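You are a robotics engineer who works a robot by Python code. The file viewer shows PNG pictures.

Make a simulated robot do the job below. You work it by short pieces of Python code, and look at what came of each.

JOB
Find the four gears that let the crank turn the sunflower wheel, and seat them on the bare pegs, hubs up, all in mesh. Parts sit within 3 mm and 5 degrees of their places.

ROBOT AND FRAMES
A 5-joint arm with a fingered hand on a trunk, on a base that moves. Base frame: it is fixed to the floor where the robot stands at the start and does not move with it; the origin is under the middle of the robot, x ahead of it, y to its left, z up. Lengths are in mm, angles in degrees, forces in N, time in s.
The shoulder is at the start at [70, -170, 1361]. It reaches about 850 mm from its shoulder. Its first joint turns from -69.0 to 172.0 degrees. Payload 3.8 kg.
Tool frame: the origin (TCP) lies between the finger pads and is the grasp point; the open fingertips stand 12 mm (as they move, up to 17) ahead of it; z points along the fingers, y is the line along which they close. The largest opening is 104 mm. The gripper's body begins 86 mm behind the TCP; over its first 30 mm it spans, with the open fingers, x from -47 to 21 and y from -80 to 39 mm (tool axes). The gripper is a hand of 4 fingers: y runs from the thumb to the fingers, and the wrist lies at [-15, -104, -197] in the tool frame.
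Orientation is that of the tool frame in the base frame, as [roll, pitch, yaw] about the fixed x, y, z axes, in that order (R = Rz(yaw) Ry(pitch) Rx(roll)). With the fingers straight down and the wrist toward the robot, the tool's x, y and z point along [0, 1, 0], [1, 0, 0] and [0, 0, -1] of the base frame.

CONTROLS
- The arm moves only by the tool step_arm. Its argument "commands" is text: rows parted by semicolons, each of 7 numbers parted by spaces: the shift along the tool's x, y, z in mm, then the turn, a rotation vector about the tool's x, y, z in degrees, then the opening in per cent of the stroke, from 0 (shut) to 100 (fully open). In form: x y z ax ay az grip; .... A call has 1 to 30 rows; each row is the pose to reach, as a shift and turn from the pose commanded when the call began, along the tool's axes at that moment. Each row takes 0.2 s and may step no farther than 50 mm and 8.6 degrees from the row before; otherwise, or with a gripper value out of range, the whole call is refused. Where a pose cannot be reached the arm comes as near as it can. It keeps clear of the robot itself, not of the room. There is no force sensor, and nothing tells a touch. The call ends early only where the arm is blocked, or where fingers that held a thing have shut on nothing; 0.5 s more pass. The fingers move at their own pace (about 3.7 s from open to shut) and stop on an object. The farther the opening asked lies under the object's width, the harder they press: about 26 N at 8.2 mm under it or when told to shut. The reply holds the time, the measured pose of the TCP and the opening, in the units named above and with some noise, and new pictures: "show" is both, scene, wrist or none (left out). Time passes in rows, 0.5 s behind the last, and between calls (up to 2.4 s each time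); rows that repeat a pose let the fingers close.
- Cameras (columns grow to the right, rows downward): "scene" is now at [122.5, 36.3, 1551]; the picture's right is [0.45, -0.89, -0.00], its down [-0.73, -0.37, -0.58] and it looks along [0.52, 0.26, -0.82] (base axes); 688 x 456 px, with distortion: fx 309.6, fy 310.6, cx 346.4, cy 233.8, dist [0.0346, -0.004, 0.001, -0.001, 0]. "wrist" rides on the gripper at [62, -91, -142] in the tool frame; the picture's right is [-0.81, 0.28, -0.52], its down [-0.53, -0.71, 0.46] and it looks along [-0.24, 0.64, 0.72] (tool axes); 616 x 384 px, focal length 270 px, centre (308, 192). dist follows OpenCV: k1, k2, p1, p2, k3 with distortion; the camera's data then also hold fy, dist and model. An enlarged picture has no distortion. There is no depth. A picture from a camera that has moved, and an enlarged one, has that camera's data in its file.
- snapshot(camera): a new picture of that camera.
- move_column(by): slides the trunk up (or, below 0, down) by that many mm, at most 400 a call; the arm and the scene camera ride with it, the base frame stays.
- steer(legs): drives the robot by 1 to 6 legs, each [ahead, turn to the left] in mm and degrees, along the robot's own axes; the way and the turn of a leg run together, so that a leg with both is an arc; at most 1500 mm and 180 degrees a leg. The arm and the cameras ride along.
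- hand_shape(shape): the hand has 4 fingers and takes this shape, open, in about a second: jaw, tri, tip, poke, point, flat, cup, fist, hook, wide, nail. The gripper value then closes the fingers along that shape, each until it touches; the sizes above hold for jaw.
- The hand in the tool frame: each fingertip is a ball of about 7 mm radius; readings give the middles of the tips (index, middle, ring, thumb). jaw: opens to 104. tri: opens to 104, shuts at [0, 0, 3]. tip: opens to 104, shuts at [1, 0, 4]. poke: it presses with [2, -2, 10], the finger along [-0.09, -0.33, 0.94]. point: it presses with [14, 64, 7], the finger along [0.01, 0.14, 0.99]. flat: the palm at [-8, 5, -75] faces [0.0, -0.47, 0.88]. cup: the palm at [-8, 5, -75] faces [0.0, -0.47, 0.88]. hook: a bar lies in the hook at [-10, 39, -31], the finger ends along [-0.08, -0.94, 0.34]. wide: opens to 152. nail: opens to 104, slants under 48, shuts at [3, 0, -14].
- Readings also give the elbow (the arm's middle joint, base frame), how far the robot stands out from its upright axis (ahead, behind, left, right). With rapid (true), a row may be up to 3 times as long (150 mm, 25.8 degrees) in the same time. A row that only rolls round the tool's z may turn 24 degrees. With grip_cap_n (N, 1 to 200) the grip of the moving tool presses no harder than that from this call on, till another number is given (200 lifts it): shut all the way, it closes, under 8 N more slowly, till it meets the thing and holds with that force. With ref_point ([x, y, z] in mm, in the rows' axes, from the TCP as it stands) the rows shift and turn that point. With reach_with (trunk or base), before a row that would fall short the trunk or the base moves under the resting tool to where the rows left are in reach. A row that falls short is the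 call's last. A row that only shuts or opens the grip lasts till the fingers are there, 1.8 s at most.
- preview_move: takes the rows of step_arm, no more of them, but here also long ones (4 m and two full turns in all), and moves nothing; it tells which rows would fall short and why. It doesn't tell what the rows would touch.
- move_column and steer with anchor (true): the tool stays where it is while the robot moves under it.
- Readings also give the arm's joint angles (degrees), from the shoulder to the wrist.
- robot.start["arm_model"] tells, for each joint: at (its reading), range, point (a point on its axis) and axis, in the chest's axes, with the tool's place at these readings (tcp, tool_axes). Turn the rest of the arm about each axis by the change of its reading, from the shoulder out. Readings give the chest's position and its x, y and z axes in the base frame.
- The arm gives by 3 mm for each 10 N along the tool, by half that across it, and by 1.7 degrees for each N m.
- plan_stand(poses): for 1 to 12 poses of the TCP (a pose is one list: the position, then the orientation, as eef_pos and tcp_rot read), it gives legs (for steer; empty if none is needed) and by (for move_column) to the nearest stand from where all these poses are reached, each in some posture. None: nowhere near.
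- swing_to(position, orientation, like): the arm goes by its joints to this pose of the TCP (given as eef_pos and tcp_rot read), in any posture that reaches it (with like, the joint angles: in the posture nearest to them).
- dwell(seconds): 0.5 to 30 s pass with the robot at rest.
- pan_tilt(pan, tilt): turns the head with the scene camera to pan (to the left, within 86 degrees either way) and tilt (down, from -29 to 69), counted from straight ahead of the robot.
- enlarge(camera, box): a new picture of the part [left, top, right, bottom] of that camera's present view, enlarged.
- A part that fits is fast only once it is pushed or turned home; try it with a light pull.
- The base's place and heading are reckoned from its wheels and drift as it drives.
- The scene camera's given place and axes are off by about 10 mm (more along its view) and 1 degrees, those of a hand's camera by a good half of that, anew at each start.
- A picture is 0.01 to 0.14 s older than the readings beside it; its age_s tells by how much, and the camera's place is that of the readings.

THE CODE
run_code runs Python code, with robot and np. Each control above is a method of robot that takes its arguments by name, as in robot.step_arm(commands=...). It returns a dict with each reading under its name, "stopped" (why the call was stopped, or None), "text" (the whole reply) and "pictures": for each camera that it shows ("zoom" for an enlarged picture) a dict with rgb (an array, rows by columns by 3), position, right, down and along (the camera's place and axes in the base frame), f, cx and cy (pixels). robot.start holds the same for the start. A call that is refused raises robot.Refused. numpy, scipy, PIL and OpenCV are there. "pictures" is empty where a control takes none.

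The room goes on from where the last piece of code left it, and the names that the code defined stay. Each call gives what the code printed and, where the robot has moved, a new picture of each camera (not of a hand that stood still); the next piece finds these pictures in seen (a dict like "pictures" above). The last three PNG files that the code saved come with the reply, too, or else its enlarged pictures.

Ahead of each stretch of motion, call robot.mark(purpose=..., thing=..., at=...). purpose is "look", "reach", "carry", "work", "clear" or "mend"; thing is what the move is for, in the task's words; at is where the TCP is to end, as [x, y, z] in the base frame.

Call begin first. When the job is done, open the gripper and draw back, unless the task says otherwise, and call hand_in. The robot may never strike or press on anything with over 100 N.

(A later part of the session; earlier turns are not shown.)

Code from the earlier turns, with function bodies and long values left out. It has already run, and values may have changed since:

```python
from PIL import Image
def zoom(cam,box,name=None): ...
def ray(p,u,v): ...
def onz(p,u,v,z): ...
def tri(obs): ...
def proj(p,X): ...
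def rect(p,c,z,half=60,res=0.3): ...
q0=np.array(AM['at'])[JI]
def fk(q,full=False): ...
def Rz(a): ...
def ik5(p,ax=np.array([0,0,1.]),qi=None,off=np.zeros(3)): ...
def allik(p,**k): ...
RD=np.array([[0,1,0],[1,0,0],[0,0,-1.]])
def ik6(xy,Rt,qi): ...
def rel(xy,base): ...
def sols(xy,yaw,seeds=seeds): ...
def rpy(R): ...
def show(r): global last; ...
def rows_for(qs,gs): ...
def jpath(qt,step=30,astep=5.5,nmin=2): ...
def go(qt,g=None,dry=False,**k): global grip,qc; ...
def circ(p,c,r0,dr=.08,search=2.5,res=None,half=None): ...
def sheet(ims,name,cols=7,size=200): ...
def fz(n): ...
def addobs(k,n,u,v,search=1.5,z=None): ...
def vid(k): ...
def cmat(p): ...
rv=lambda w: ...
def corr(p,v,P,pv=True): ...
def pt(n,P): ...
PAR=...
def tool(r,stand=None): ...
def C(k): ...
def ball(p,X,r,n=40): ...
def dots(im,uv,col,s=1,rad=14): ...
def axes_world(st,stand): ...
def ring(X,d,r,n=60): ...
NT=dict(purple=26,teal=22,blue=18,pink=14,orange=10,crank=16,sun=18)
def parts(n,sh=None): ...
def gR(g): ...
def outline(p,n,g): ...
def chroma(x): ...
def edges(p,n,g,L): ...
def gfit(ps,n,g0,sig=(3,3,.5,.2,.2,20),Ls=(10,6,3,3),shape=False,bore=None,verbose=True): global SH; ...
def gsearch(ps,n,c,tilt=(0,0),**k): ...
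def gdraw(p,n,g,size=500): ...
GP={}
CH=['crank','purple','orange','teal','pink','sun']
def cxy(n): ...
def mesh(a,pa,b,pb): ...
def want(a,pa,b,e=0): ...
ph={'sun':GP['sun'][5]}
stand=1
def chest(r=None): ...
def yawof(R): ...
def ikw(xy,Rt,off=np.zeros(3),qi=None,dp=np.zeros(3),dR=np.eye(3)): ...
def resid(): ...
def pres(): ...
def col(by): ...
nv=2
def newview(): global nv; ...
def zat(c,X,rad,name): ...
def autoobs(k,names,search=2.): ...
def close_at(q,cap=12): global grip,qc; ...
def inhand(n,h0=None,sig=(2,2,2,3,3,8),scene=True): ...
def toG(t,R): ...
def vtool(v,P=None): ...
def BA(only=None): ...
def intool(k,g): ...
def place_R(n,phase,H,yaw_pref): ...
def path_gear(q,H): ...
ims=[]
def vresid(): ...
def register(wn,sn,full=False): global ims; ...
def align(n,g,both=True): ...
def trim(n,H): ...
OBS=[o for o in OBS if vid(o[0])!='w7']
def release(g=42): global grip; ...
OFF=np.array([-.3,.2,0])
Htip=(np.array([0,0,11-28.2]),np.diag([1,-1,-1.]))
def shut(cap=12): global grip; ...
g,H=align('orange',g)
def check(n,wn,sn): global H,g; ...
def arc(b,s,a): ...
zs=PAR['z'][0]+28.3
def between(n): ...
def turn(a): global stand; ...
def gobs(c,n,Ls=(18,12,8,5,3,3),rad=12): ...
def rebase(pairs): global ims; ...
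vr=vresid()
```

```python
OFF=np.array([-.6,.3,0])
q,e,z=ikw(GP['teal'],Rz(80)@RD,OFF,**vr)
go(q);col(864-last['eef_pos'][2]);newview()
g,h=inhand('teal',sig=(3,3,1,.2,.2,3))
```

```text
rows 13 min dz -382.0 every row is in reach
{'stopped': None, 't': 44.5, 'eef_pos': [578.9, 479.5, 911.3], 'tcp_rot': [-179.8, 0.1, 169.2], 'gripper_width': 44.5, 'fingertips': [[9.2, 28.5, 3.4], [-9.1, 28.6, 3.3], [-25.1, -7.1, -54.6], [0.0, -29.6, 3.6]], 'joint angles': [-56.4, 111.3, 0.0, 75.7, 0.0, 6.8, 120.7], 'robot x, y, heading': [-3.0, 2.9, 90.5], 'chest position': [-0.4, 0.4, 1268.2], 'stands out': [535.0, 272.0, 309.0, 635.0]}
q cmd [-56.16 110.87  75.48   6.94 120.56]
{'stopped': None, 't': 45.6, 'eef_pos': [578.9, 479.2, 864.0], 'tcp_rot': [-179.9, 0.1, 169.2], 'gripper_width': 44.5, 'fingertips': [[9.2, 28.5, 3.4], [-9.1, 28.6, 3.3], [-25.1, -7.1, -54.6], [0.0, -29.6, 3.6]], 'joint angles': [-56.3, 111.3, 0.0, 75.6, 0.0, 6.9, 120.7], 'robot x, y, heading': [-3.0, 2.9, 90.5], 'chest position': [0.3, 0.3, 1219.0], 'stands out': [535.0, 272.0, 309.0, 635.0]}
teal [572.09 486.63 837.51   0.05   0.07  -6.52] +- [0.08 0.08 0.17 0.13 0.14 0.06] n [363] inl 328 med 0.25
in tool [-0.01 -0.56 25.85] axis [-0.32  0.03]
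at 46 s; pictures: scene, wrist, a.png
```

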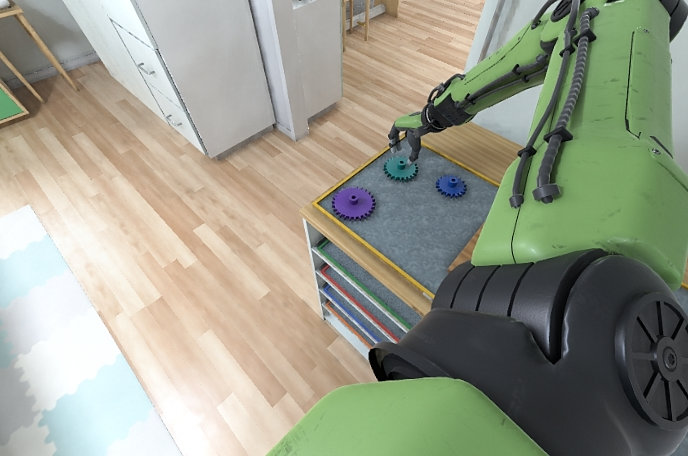

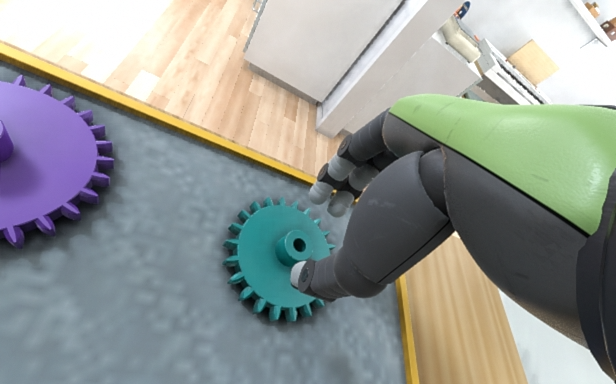

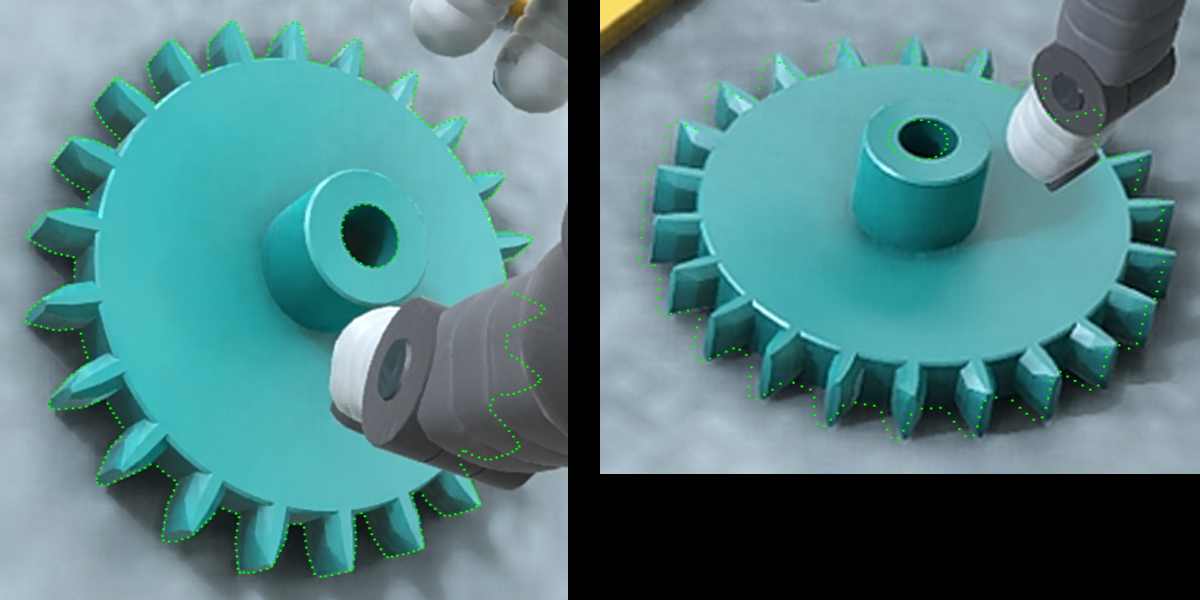

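```python
GP['teal']=g
col(-(h[0][2]+2.8));shut();newview();g,H=inhand('teal')
assert 13<last['gripper_width']<22
robot.mark(purpose='carry',thing='teal gear',at=[*PAR['p3'].round(0).tolist(),851])
col(75);newview();g,H=inhand('teal',H)
```

```text
{'stopped': None, 't': 46.7, 'eef_pos': [579.7, 478.6, 833.7], 'tcp_rot': [-179.9, 0.1, 169.2], 'gripper_width': 44.5, 'fingertips': [[9.2, 28.5, 3.4], [-9.1, 28.6, 3.3], [-25.1, -7.1, -54.6], [0.0, -29.6, 3.6]], 'joint angles': [-56.3, 111.3, 0.0, 75.7, 0.0, 6.8, 120.6], 'robot x, y, heading': [-3.0, 2.9, 90.5], 'chest position': [0.2, -0.8, 1190.2], 'stands out': [535.0, 272.0, 309.0, 634.0]}
{'stopped': None, 't': 48.8, 'eef_pos': [579.9, 478.5, 833.3], 'tcp_rot': [-179.9, 0.0, 169.2], 'gripper_width': 18.1, 'fingertips': [[8.7, 13.0, 3.8], [-9.4, 15.3, 4.3], [-25.2, -7.1, -60.4], [0.7, -14.8, 2.0]], 'joint angles': [-56.4, 111.3, 0.0, 75.7, 0.0, 6.8, 120.6], 'robot x, y, heading': [-3.0, 2.9, 90.5], 'chest position': [0.5, -0.6, 1190.2], 'stands out': [525.0, 272.0, 309.0, 635.0]}
teal [572.62 487.3  836.58  -0.7    0.11  -5.92] +- [0.11 0.1  0.17 0.21 0.22 0.08] n [273] inl 250 med 0.26
in tool [-0.94  0.79 -3.85] axis [-0.28  0.77]
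{'stopped': None, 't': 50.2, 'eef_pos': [579.4, 479.3, 908.7], 'tcp_rot': [-180.0, 0.0, 169.3], 'gripper_width': 15.9, 'fingertips': [[8.5, 12.9, 4.2], [-9.4, 15.3, 4.3], [-24.2, -4.7, -64.6], [1.7, -15.6, 2.8]], 'joint angles': [-56.3, 111.2, 0.0, 75.6, 0.0, 7.0, 120.5], 'robot x, y, heading': [-3.0, 2.9, 90.5], 'chest position': [0.8, 0.2, 1265.5], 'stands out': [525.0, 272.0, 309.0, 636.0]}
teal [573.71 485.41 911.45  -0.88   0.15  -5.98] +- [0.1  0.09 0.16 0.18 0.2  0.08] n [305] inl 292 med 0.27
in tool [-1.17  0.64 -3.04] axis [-0.05  0.92]
at 50 s; pictures: scene, wrist, a.png
```

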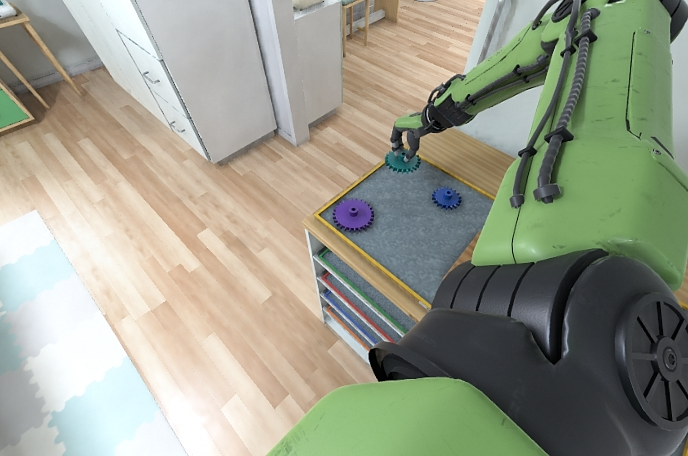

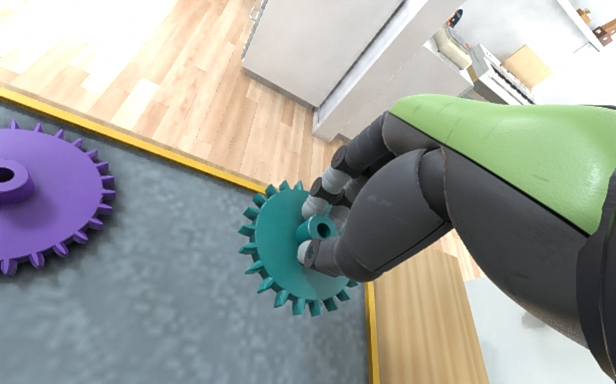

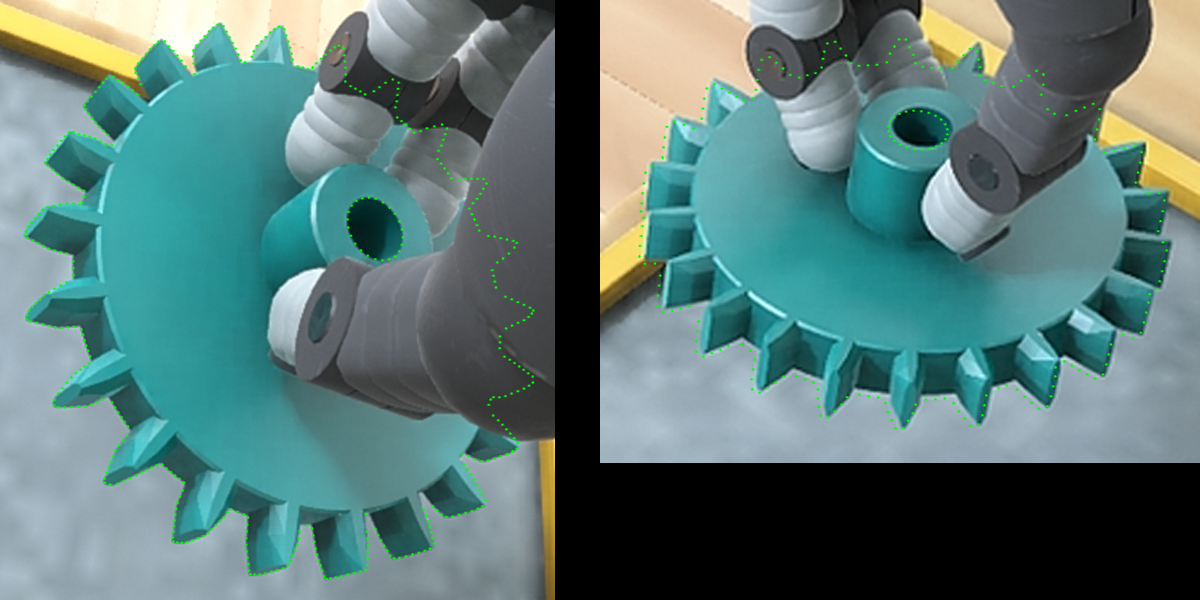

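```python
for th in(34,35,36,37):
  for yw in(40.3,56.7):
    q,e,dz=ik6(rel(PAR['p3'],np.array([0,0,th])),Rz(yw-th)@RD,q0);zz=path_gear(q,H)[:,2];print(th,yw,q,zz.min().round(),zz[-6:].round())
turn(-57);newview()
ims=[]
for c,n in(('s','sun'),('s','crank')):
    k=zat(c,pt(n,PAR)+[0,0,10],25,n+'b');autoobs(k,[n],search=9)
for c,n in(('s','blue'),('s','purple')):
    k=zat(c,pt(n,PAR),25,n+'b');autoobs(k,[n],search=9)
sheet(ims,'c.png',6,170);BA(only=['s%d'%nv,'base%d'%stand])
g,H=inhand('teal',H)
vr=vresid()
for yp in(40,57):
    Rt=place_R('teal',ph['teal'],H,yp);q,e,z=ikw(PAR['p3'],Rt,H[0],**vr);print(yawof(Rt),q,e,z)
    PG=path_gear(q,H);print(np.c_[PG,np.linalg.norm(PG[:,:2]-PAR['p4'],axis=1)].round().T)
```

```text
34 40.3 [-51.11 118.45 125.   -30.68 113.5 ] 869.0 [873. 877. 880. 883. 885. 886.]
34 56.7 [-48.94 114.52 119.67 -14.86  96.8 ] 870.0 [873. 876. 879. 882. 884. 885.]
35 40.3 [-51.56 115.98 124.61 -31.04 111.81] 864.0 [866. 869. 873. 876. 878. 879.]
35 56.7 [-49.63 112.31 119.13 -15.19  95.3 ] 864.0 [866. 868. 871. 874. 876. 877.]
36 40.3 [-51.95 113.5  124.17 -31.33 110.11] 859.0 [860. 863. 866. 869. 871. 872.]
36 56.7 [-50.25 110.11 118.56 -15.45  93.82] 858.0 [859. 861. 863. 866. 868. 868.]
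37 40.3 [-52.28 111.   123.7  -31.56 108.39] 854.0 [854. 857. 859. 862. 864. 865.]
37 56.7 [-50.8  107.92 117.96 -15.63  92.37] 852.0 [852. 854. 856. 858. 860. 860.]
{'stopped': None, 't': 53.3, 'eef_pos': [719.3, -217.3, 908.0], 'tcp_rot': [180.0, -0.1, 112.4], 'gripper_width': 15.9, 'fingertips': [[8.5, 12.9, 4.2], [-9.4, 15.3, 4.3], [-24.3, -3.7, -65.2], [-0.5, -16.5, 3.5]], 'joint angles': [-56.3, 111.2, 0.0, 75.6, 0.0, 6.9, 120.9], 'robot x, y, heading': [2.0, 1.1, 34.2], 'chest position': [0.4, 0.1, 1265.5], 'stands out': [525.0, 272.0, 309.0, 636.0]}
rms 0.21 []
base3 [-0.   -0.27  0.36] +- [1.07 1.38 0.09]
s22 [-0.   -0.    0.32  0.02 -0.02  0.  ] +- [0.7  0.7  0.46 0.06 0.05 0.07]
teal [ 721.76 -215.55  911.55   -0.21    1.04  -61.15] +- [0.11 0.07 0.16 0.16 0.21 0.08] n [291] inl 284 med 0.26
in tool [-1.47  0.75 -3.05] axis [-0.18  1.13]
vresid [-0.41  1.23 -0.69] [-0.01  0.04  0.1 ]
38.39136664800763 [-50.83 115.86 126.4  -34.01 112.86] 1.287337946961986e-13 912.9615624892477
[[ 720.  714.  706.  693.  678.  660.  639.  618.  596.  575.  557.  542.  532.  529.]
 [-213. -204. -189. -171. -151. -130. -109.  -89.  -71.  -57.  -45.  -37.  -32.  -31.]
 [ 883.  880.  877.  873.  869.  867.  866.  867.  870.  874.  878.  882.  884.  885.]
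 [ 193.  183.  166.  145.  121.   94.   66.   38.   18.   24.   42.   57.   68.   71.]]
54.755003011643986 [-48.75 111.17 120.74 -17.75  95.55] 7.629736961096186e-13 908.2637903239814
[[ 719.  713.  703.  690.  674.  655.  635.  614.  592.  573.  555.  541.  532.  529.]
 [-214. -205. -192. -175. -156. -136. -115.  -95.  -77.  -61.  -48.  -39.  -33.  -31.]
 [ 883.  880.  876.  872.  869.  866.  865.  866.  868.  871.  874.  877.  880.  881.]
 [ 193.  183.  166.  145.  121.   93.   65.   37.   13.   20.   41.   57.   68.   71.]]
at 53 s; pictures: scene, wrist, c.png, a.png
```

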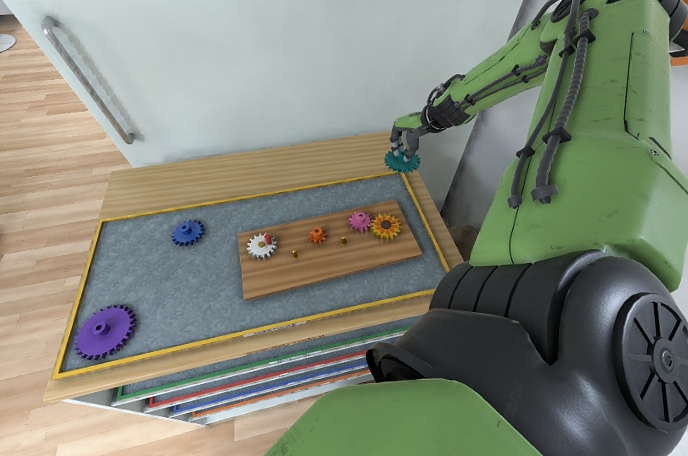

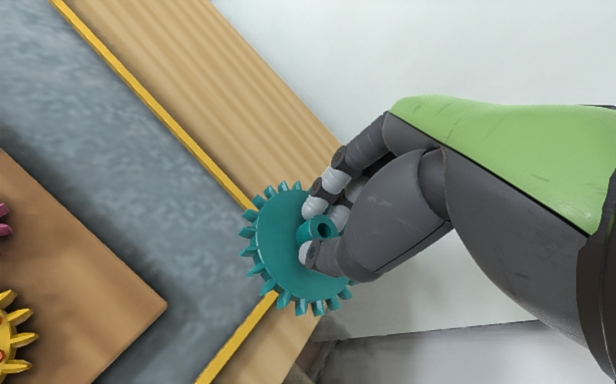

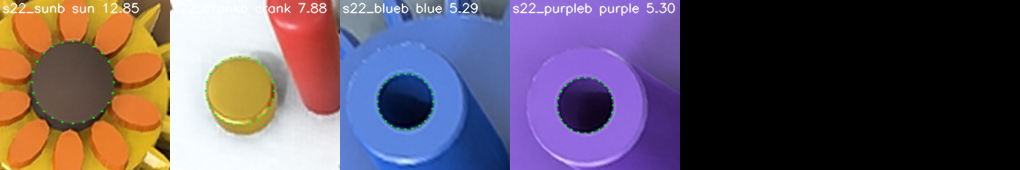

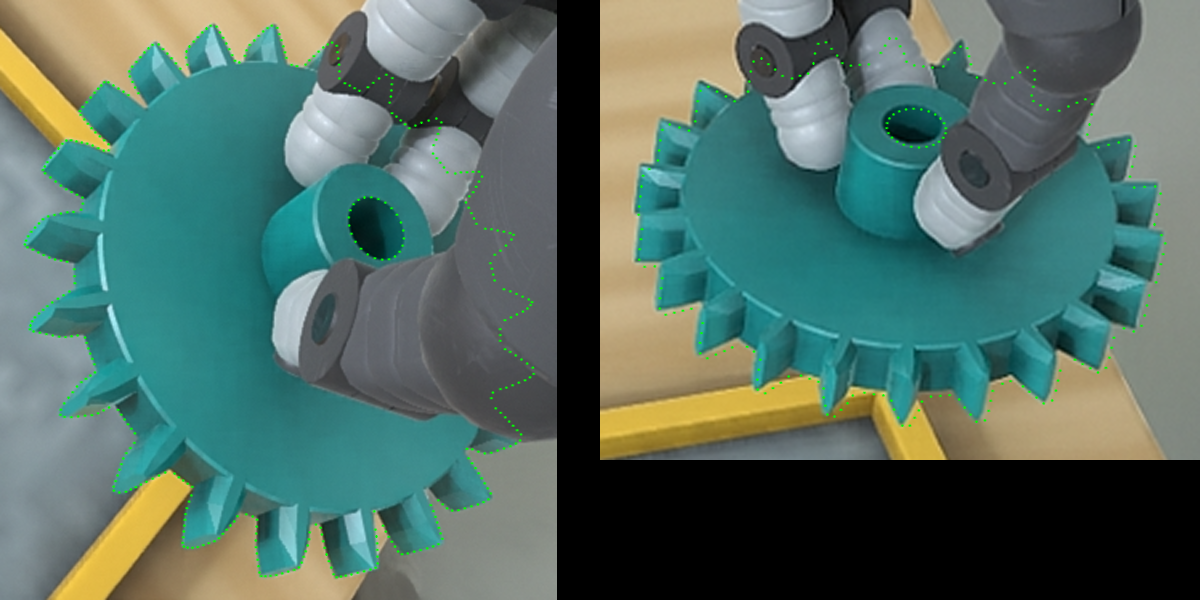

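```python
def low_rim(q,n,H):
    tc,Rc=chest();rg=ring(np.array([0,0,-28.2]),np.array([0,0,1.]),2*NT[n]+3.5,24)@H[1].T+H[0]
    return np.array([((rg@R.T+t)@Rc.T+tc)[:,2].min() for t,R in map(fk,jpath(q))])
def register(wn,sn,full=False):
    global ims
    ims=[]
    for c,names in(('w',wn),('s',sn)):
        for n in names:
            if n[0]=='p' and n[1].isdigit():k=zat(c,pt('t'+n[1],PAR),12,n);autoobs(k,['t'+n[1],'b'+n[1]],search=4)
            elif n.startswith('g_'):gobs(c,n[2:])
            else:k=zat(c,pt(n,PAR)+[0,0,10 if n in('sun','crank') else 0],15,n+'c');autoobs(k,[n],search=4)
    sheet(ims,'b.png',7,200);BA(only=['w%d'%nv,'s%d'%nv])
lr=low_rim(q,'teal',H);print(lr.round());assert lr.min()>859
go(q);col(-(z-28.2-858))
WN=['p1','g_orange','g_crank'];SN=['p1','sun','g_crank']
d,hh=check('teal',WN,SN)
```

```text
[882. 879. 875. 871. 867. 865. 864. 864. 867. 870. 874. 877. 880. 881.]
rows 14 min dz -375.1 every row is in reach
{'stopped': None, 't': 56.5, 'eef_pos': [526.8, -32.3, 907.4], 'tcp_rot': [178.9, -0.2, 144.4], 'gripper_width': 17.1, 'fingertips': [[8.1, 12.8, 3.5], [-9.6, 14.0, 2.8], [-24.3, -3.7, -65.2], [0.7, -15.3, 2.6]], 'joint angles': [-48.7, 111.4, 0.0, 120.6, 0.0, -17.3, 95.9], 'robot x, y, heading': [1.9, 1.1, 34.3], 'chest position': [0.2, -0.6, 1265.2], 'stands out': [473.0, 272.0, 309.0, 563.0]}
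q cmd [-48.75 111.17 120.74 -17.75  95.55]
{'stopped': None, 't': 57.4, 'eef_pos': [526.0, -32.0, 885.1], 'tcp_rot': [178.9, -0.2, 144.4], 'gripper_width': 17.1, 'fingertips': [[8.1, 12.8, 3.5], [-9.6, 14.0, 2.8], [-24.3, -3.7, -65.2], [0.7, -15.3, 2.6]], 'joint angles': [-48.8, 111.5, 0.0, 120.6, 0.0, -17.2, 96.0], 'robot x, y, heading': [1.9, 1.1, 34.3], 'chest position': [-0.9, 1.3, 1242.7], 'stands out': [474.0, 272.0, 309.0, 562.0]}
orange [550.13  30.57 853.67  -0.23  -0.03  16.58] +- [0.35 0.32 0.44 0.16 0.18 0.22] n [111] inl 105 med 0.28
crank [541.49 163.9  854.14   0.02  -0.     7.3 ] +- [0.12 0.22 0.18 0.11 0.12 0.07] n [269] inl 233 med 0.25
crank [541.98 165.06 854.06  -0.     0.03   7.35] +- [0.56 0.21 0.8  0.18 0.18 0.12] n [188] inl 180 med 0.1
rms 0.37 []
w23 [ 0.8   1.01  0.19  0.01 -0.02  0.01] +- [0.4  0.34 0.44 0.07 0.09 0.07]
s23 [ 0.3   0.15 -0.08  0.   -0.02  0.02] +- [0.57 0.55 0.57 0.05 0.04 0.05]
teal [528.28 -29.5  888.32   0.88  -1.6  -31.22] +- [0.15 0.09 0.18 0.19 0.29 0.09] n [222] inl 205 med 0.29
in tool [-1.35 -0.24 -3.6 ] axis [ 0.94 -0.53]
teal [528.3  -29.5  888.42   0.85  -1.62 -31.21] +- [0.11 0.07 0.14 0.16 0.2  0.07] n [222, 211] inl 400 med 0.29
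bottom - peg [0.54 0.2 ] top - peg [-0.25 -0.22] height over seat 34.48 phase err -1.97
at 57 s; pictures: scene, wrist, b.png, a.png
```

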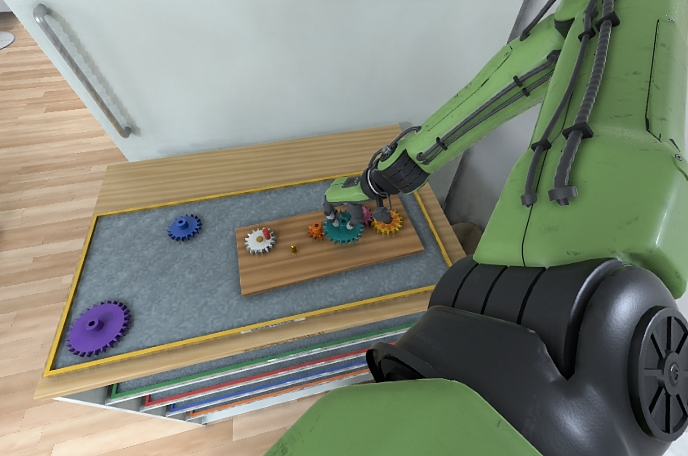

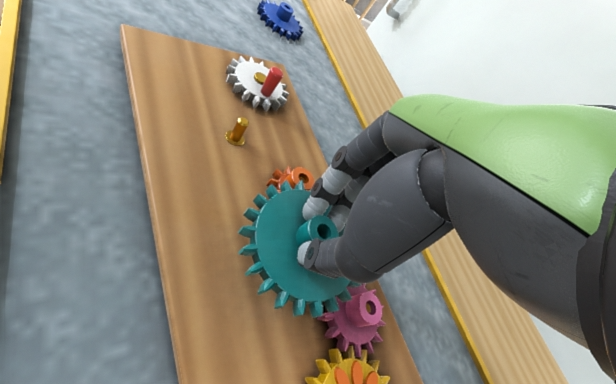

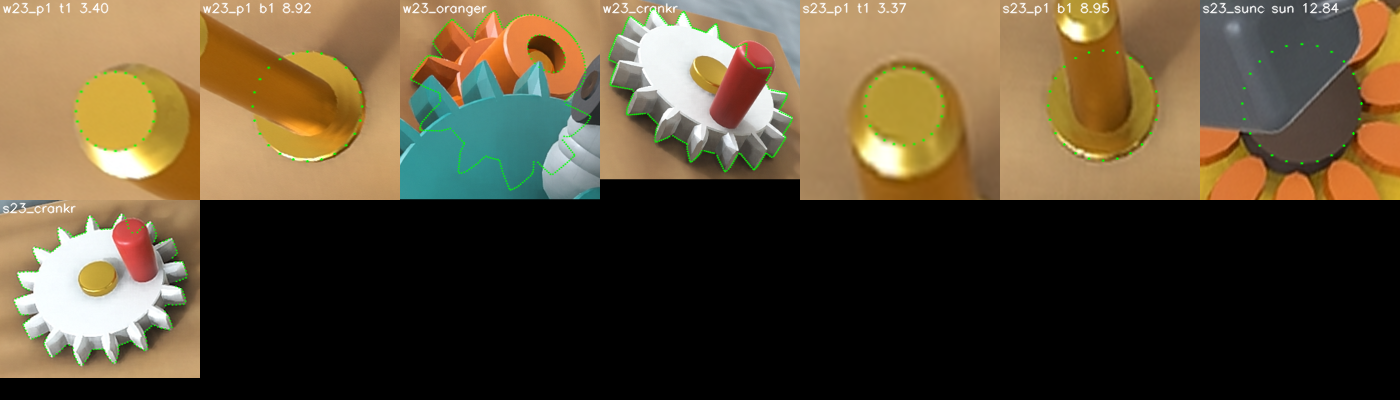

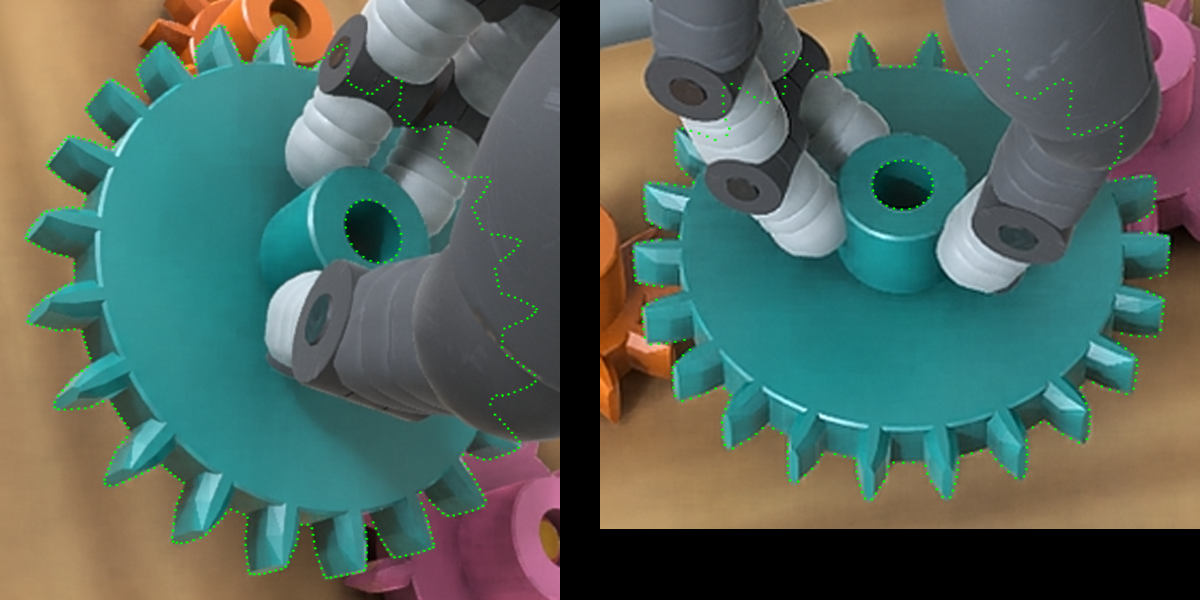

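```python
ims=[];gobs('w','pink');BA(only=['w%d'%nv,'s%d'%nv]);g,H=align('teal',g)
WN=['p1','g_orange','g_crank','g_pink'];SN=['p1','g_sun','g_crank']
go(trim('teal',H))
d,hh=check('teal',WN,SN)
def pherr(n,g): P=360/NT[n];return (g[5]-ph[n]+P/2)%P-P/2
if d<1.1 and abs(pherr('teal',g))<1.9:
    col(-(hh-18));d,hh=check('teal',WN,SN)
```

```text
pink [579.59 -80.51 855.03  -0.05   0.14  21.14] +- [0.38 0.09 0.4  0.17 0.16 0.12] n [115] inl 110 med 0.24
rms 0.39 []
w23 [ 0.98  1.13  0.06 -0.01 -0.04  0.05] +- [0.35 0.32 0.31 0.07 0.09 0.06]
s23 [ 0.3   0.15 -0.08  0.   -0.02  0.02] +- [0.57 0.55 0.57 0.05 0.04 0.05]
teal [528.36 -29.41 888.45   0.79  -1.58 -31.21] +- [0.11 0.07 0.14 0.16 0.2  0.07] n [223, 212] inl 399 med 0.28
bottom - peg [0.59 0.26] top - peg [-0.18 -0.12] height over seat 34.51 phase err -1.96
vresid [1.26 0.2  1.26] [0.13 0.32 0.13]
56.79266229954473 [-0.93  2.22 -1.71  3.35  0.9 ] 1.139086659085919e-13 bottom over peg top 7.9285334266479595
rows 2 min dz -361.6 every row is in reach
{'stopped': None, 't': 58.7, 'eef_pos': [527.2, -32.3, 882.2], 'tcp_rot': [-179.5, -1.0, 146.2], 'gripper_width': 16.5, 'fingertips': [[9.0, 12.5, 3.2], [-8.8, 15.1, 2.8], [-24.3, -3.7, -65.2], [-0.3, -15.7, 2.6]], 'joint angles': [-49.7, 113.5, 0.0, 119.0, 0.0, -14.2, 96.8], 'robot x, y, heading': [1.9, 1.1, 34.3], 'chest position': [-0.6, 1.1, 1242.7], 'stands out': [474.0, 272.0, 309.0, 558.0]}
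q cmd [-49.68 113.39 119.03 -14.4   96.45]
orange [549.57  30.98 854.21  -0.18  -0.02  16.61] +- [0.36 0.37 0.49 0.16 0.18 0.2 ] n [103] inl 101 med 0.22
crank [541.06 164.5  854.47   0.04  -0.05   7.31] +- [0.11 0.22 0.18 0.11 0.12 0.07] n [269] inl 236 med 0.29
pink [578.33 -80.96 855.17  -0.04   0.1   21.11] +- [0.39 0.09 0.41 0.17 0.16 0.13] n [115] inl 108 med 0.23
sun [ 554.71 -140.06  854.09    0.01    0.09   13.51] +- [0.59 0.24 0.82 0.18 0.18 0.13] n [155] inl 149 med 0.11
crank [542.13 164.99 853.76  -0.     0.05   7.37] +- [0.57 0.21 0.8  0.18 0.18 0.12] n [189] inl 180 med 0.12
rms 0.37 []
w24 [ 1.34  0.67 -0.17 -0.03 -0.03  0.02] +- [0.35 0.31 0.3  0.07 0.09 0.06]
s24 [ 0.2   0.24  0.1   0.   -0.03  0.02] +- [0.53 0.56 0.51 0.04 0.04 0.04]
teal [528.33 -29.54 885.41  -0.49   0.4  -26.78] +- [0.14 0.09 0.18 0.19 0.28 0.09] n [227] inl 205 med 0.32
in tool [-1.49  0.14 -3.45] axis [0.73 0.24]
teal [528.26 -29.63 885.66  -0.58   0.51 -26.84] +- [0.11 0.07 0.14 0.16 0.19 0.07] n [221, 204] inl 395 med 0.33
bottom - peg [-0.54 -0.63] top - peg [-0.29 -0.34] height over seat 31.71 phase err 2.41
at 59 s; pictures: scene, wrist, b.png, a.png
```

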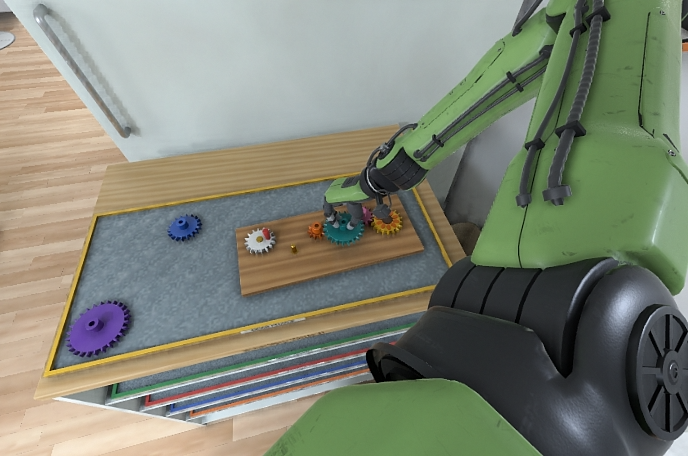

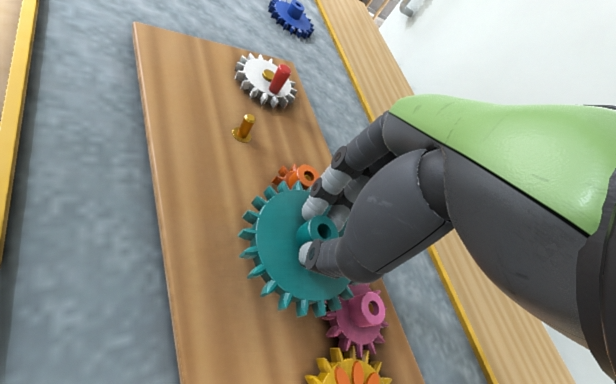

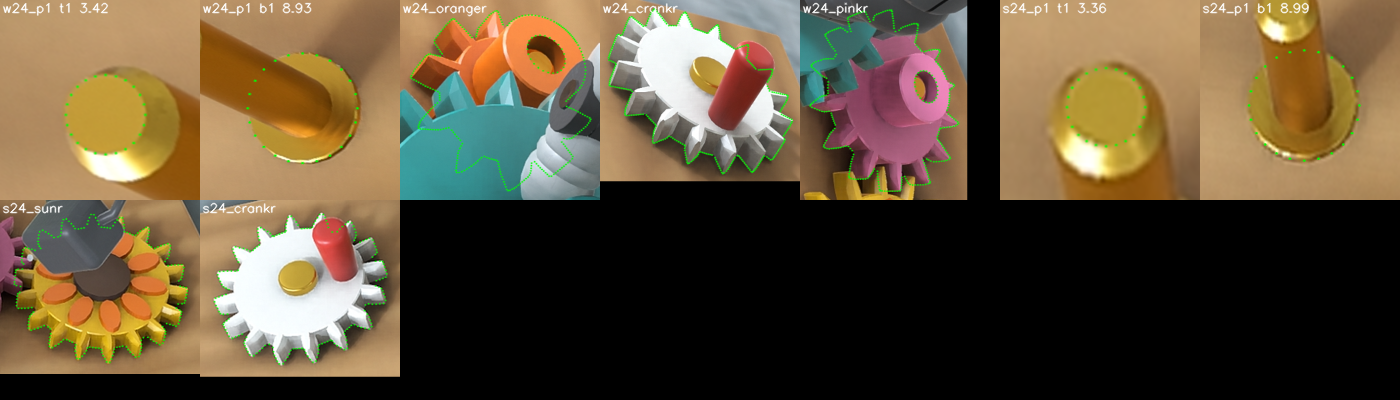

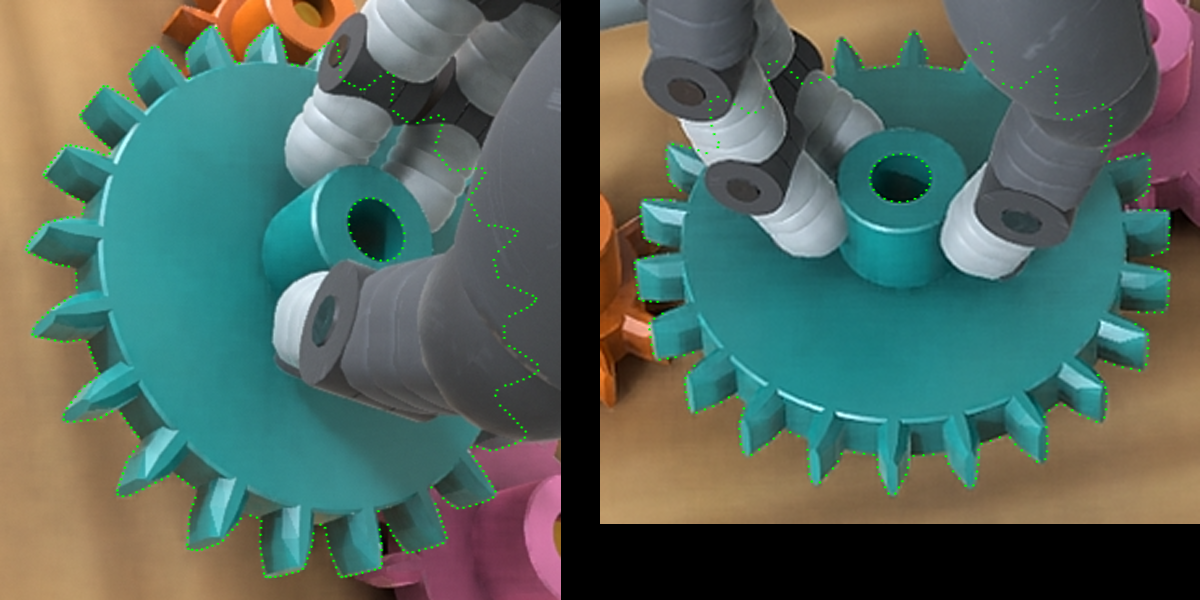

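```python
col(-(hh-17));d,hh=check('teal',WN,SN)
print('mesh errors',mesh('orange',GP['orange'][5],'teal',g[5]),mesh('pink',GP['pink'][5],'teal',g[5]))
```

```text
{'stopped': None, 't': 59.6, 'eef_pos': [527.1, -32.4, 866.3], 'tcp_rot': [-179.6, -0.9, 146.2], 'gripper_width': 16.5, 'fingertips': [[9.0, 12.5, 3.2], [-8.8, 15.1, 2.8], [-24.3, -3.7, -65.2], [-0.3, -15.7, 2.6]], 'joint angles': [-49.7, 113.6, 0.0, 119.0, 0.0, -14.1, 96.9], 'robot x, y, heading': [1.9, 1.1, 34.3], 'chest position': [0.2, -0.1, 1227.7], 'stands out': [474.0, 272.0, 309.0, 558.0]}
orange [548.35  29.66 854.09  -0.17  -0.01  16.59] +- [0.34 0.36 0.43 0.16 0.18 0.22] n [100] inl 90 med 0.23
crank [539.84 163.4  854.04   0.08  -0.08   7.41] +- [0.11 0.22 0.17 0.11 0.12 0.07] n [257] inl 225 med 0.29
pink [577.55 -82.   854.7   -0.07   0.1   21.25] +- [0.38 0.09 0.37 0.16 0.16 0.12] n [114] inl 110 med 0.25
sun [ 554.69 -140.09  854.09   -0.      0.07   13.51] +- [0.62 0.25 0.83 0.18 0.19 0.14] n [147] inl 141 med 0.1
crank [541.88 164.99 854.07  -0.     0.04   7.37] +- [0.57 0.21 0.79 0.18 0.18 0.12] n [185] inl 179 med 0.12
rms 0.34 []
w25 [ 2.26  1.8   0.16  0.   -0.03 -0.03] +- [0.34 0.3  0.29 0.06 0.09 0.06]
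s25 [ 0.32  0.17 -0.06  0.   -0.03  0.03] +- [0.53 0.55 0.51 0.04 0.04 0.04]
teal [528.75 -29.3  870.33  -0.43   0.32 -27.3 ] +- [0.14 0.09 0.18 0.19 0.27 0.09] n [215] inl 195 med 0.27
in tool [-1.36  0.03 -3.62] axis [0.78 0.23]
teal [528.72 -29.36 870.46  -0.47   0.38 -27.34] +- [0.11 0.07 0.13 0.16 0.18 0.07] n [216, 197] inl 387 med 0.25
bottom - peg [-0.01 -0.31] top - peg [ 0.17 -0.08] height over seat 16.5 phase err 1.9
mesh errors 1.5757489442989567 1.3494522383120766
at 60 s; pictures: scene, wrist, b.png, a.png
```

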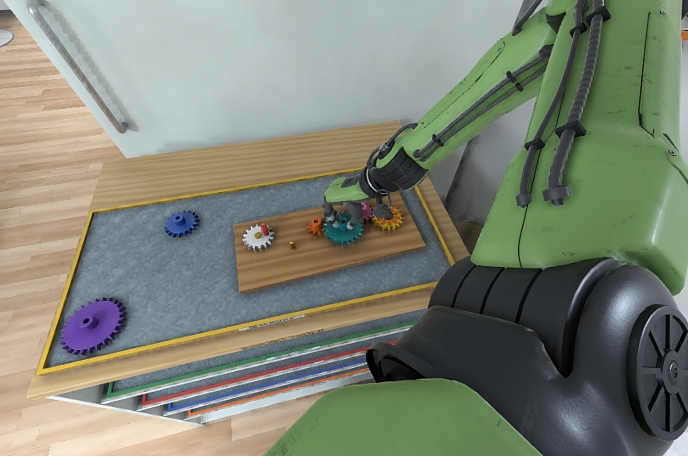

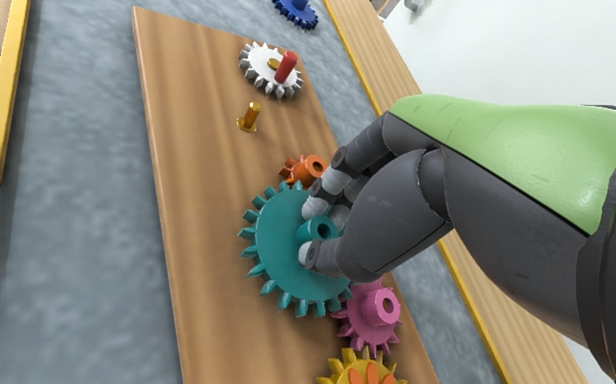

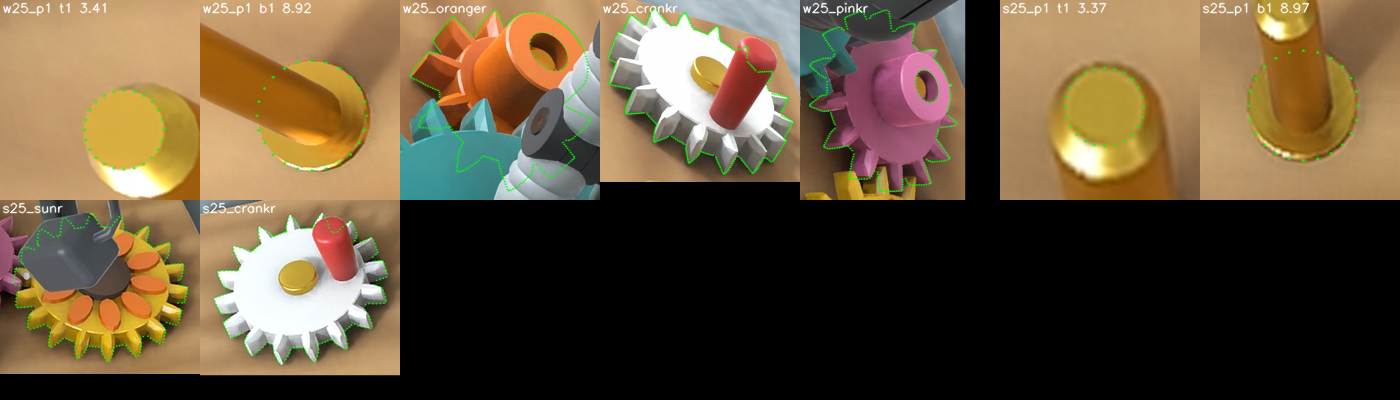

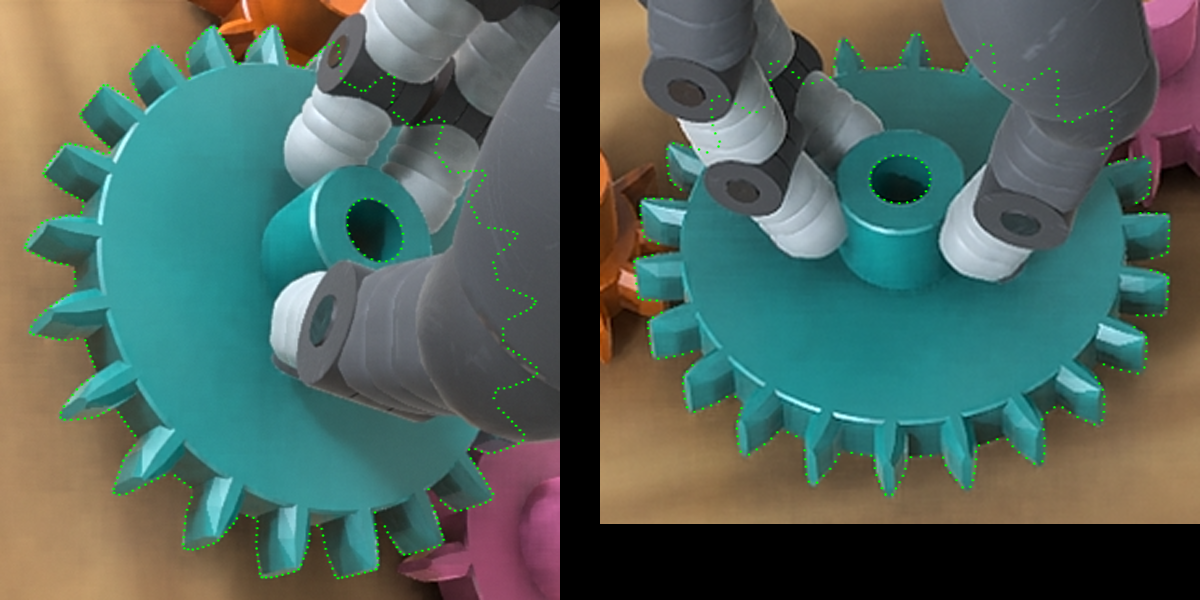

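```python
col(-17.3);d,hh=check('teal',WN,SN)
zoom('wrist',[225,130,425,384]);
```

```text
{'stopped': None, 't': 60.5, 'eef_pos': [526.5, -32.7, 850.3], 'tcp_rot': [-179.6, -0.9, 146.2], 'gripper_width': 16.5, 'fingertips': [[9.0, 12.5, 3.2], [-8.8, 15.1, 2.8], [-24.3, -3.7, -65.2], [-0.3, -15.7, 2.6]], 'joint angles': [-49.6, 113.5, 0.0, 119.0, 0.0, -14.1, 96.8], 'robot x, y, heading': [1.9, 1.1, 34.3], 'chest position': [-0.1, 1.1, 1210.7], 'stands out': [474.0, 272.0, 309.0, 558.0]}
orange [550.31  31.45 853.37  -0.12   0.01  16.68] +- [0.33 0.36 0.41 0.16 0.18 0.16] n [104] inl 89 med 0.29
crank [541.57 165.13 853.36  -0.02  -0.     7.45] +- [0.12 0.24 0.17 0.11 0.11 0.08] n [237] inl 204 med 0.31
pink [579.74 -80.3  853.8   -0.13   0.09  21.3 ] +- [0.37 0.08 0.32 0.16 0.16 0.11] n [125] inl 117 med 0.28
sun [ 554.87 -139.85  854.19    0.03    0.07   13.56] +- [0.61 0.24 0.79 0.17 0.18 0.12] n [164] inl 158 med 0.12
crank [542.07 165.22 854.01  -0.01   0.05   7.37] +- [0.58 0.22 0.78 0.17 0.17 0.12] n [185] inl 177 med 0.1
rms 0.35 []
w26 [ 0.46  0.23  0.71  0.01 -0.02 -0.06] +- [0.31 0.28 0.28 0.06 0.09 0.06]
s26 [ 0.26  0.09 -0.04  0.   -0.02  0.01] +- [0.52 0.54 0.5  0.04 0.04 0.04]
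teal [528.55 -29.38 854.2   -0.09  -0.19 -27.66] +- [0.15 0.09 0.18 0.19 0.29 0.09] n [195] inl 174 med 0.28
in tool [-1.22 -0.05 -3.82] axis [ 1.07 -0.35]
teal [528.49 -29.49 854.4   -0.1    0.   -27.65] +- [0.12 0.07 0.14 0.16 0.2  0.07] n [195, 188] inl 357 med 0.26
bottom - peg [-0.06 -0.26] top - peg [-0.06 -0.21] height over seat 0.44 phase err 1.59
at 60 s; pictures: scene, wrist, b.png, a.png
```

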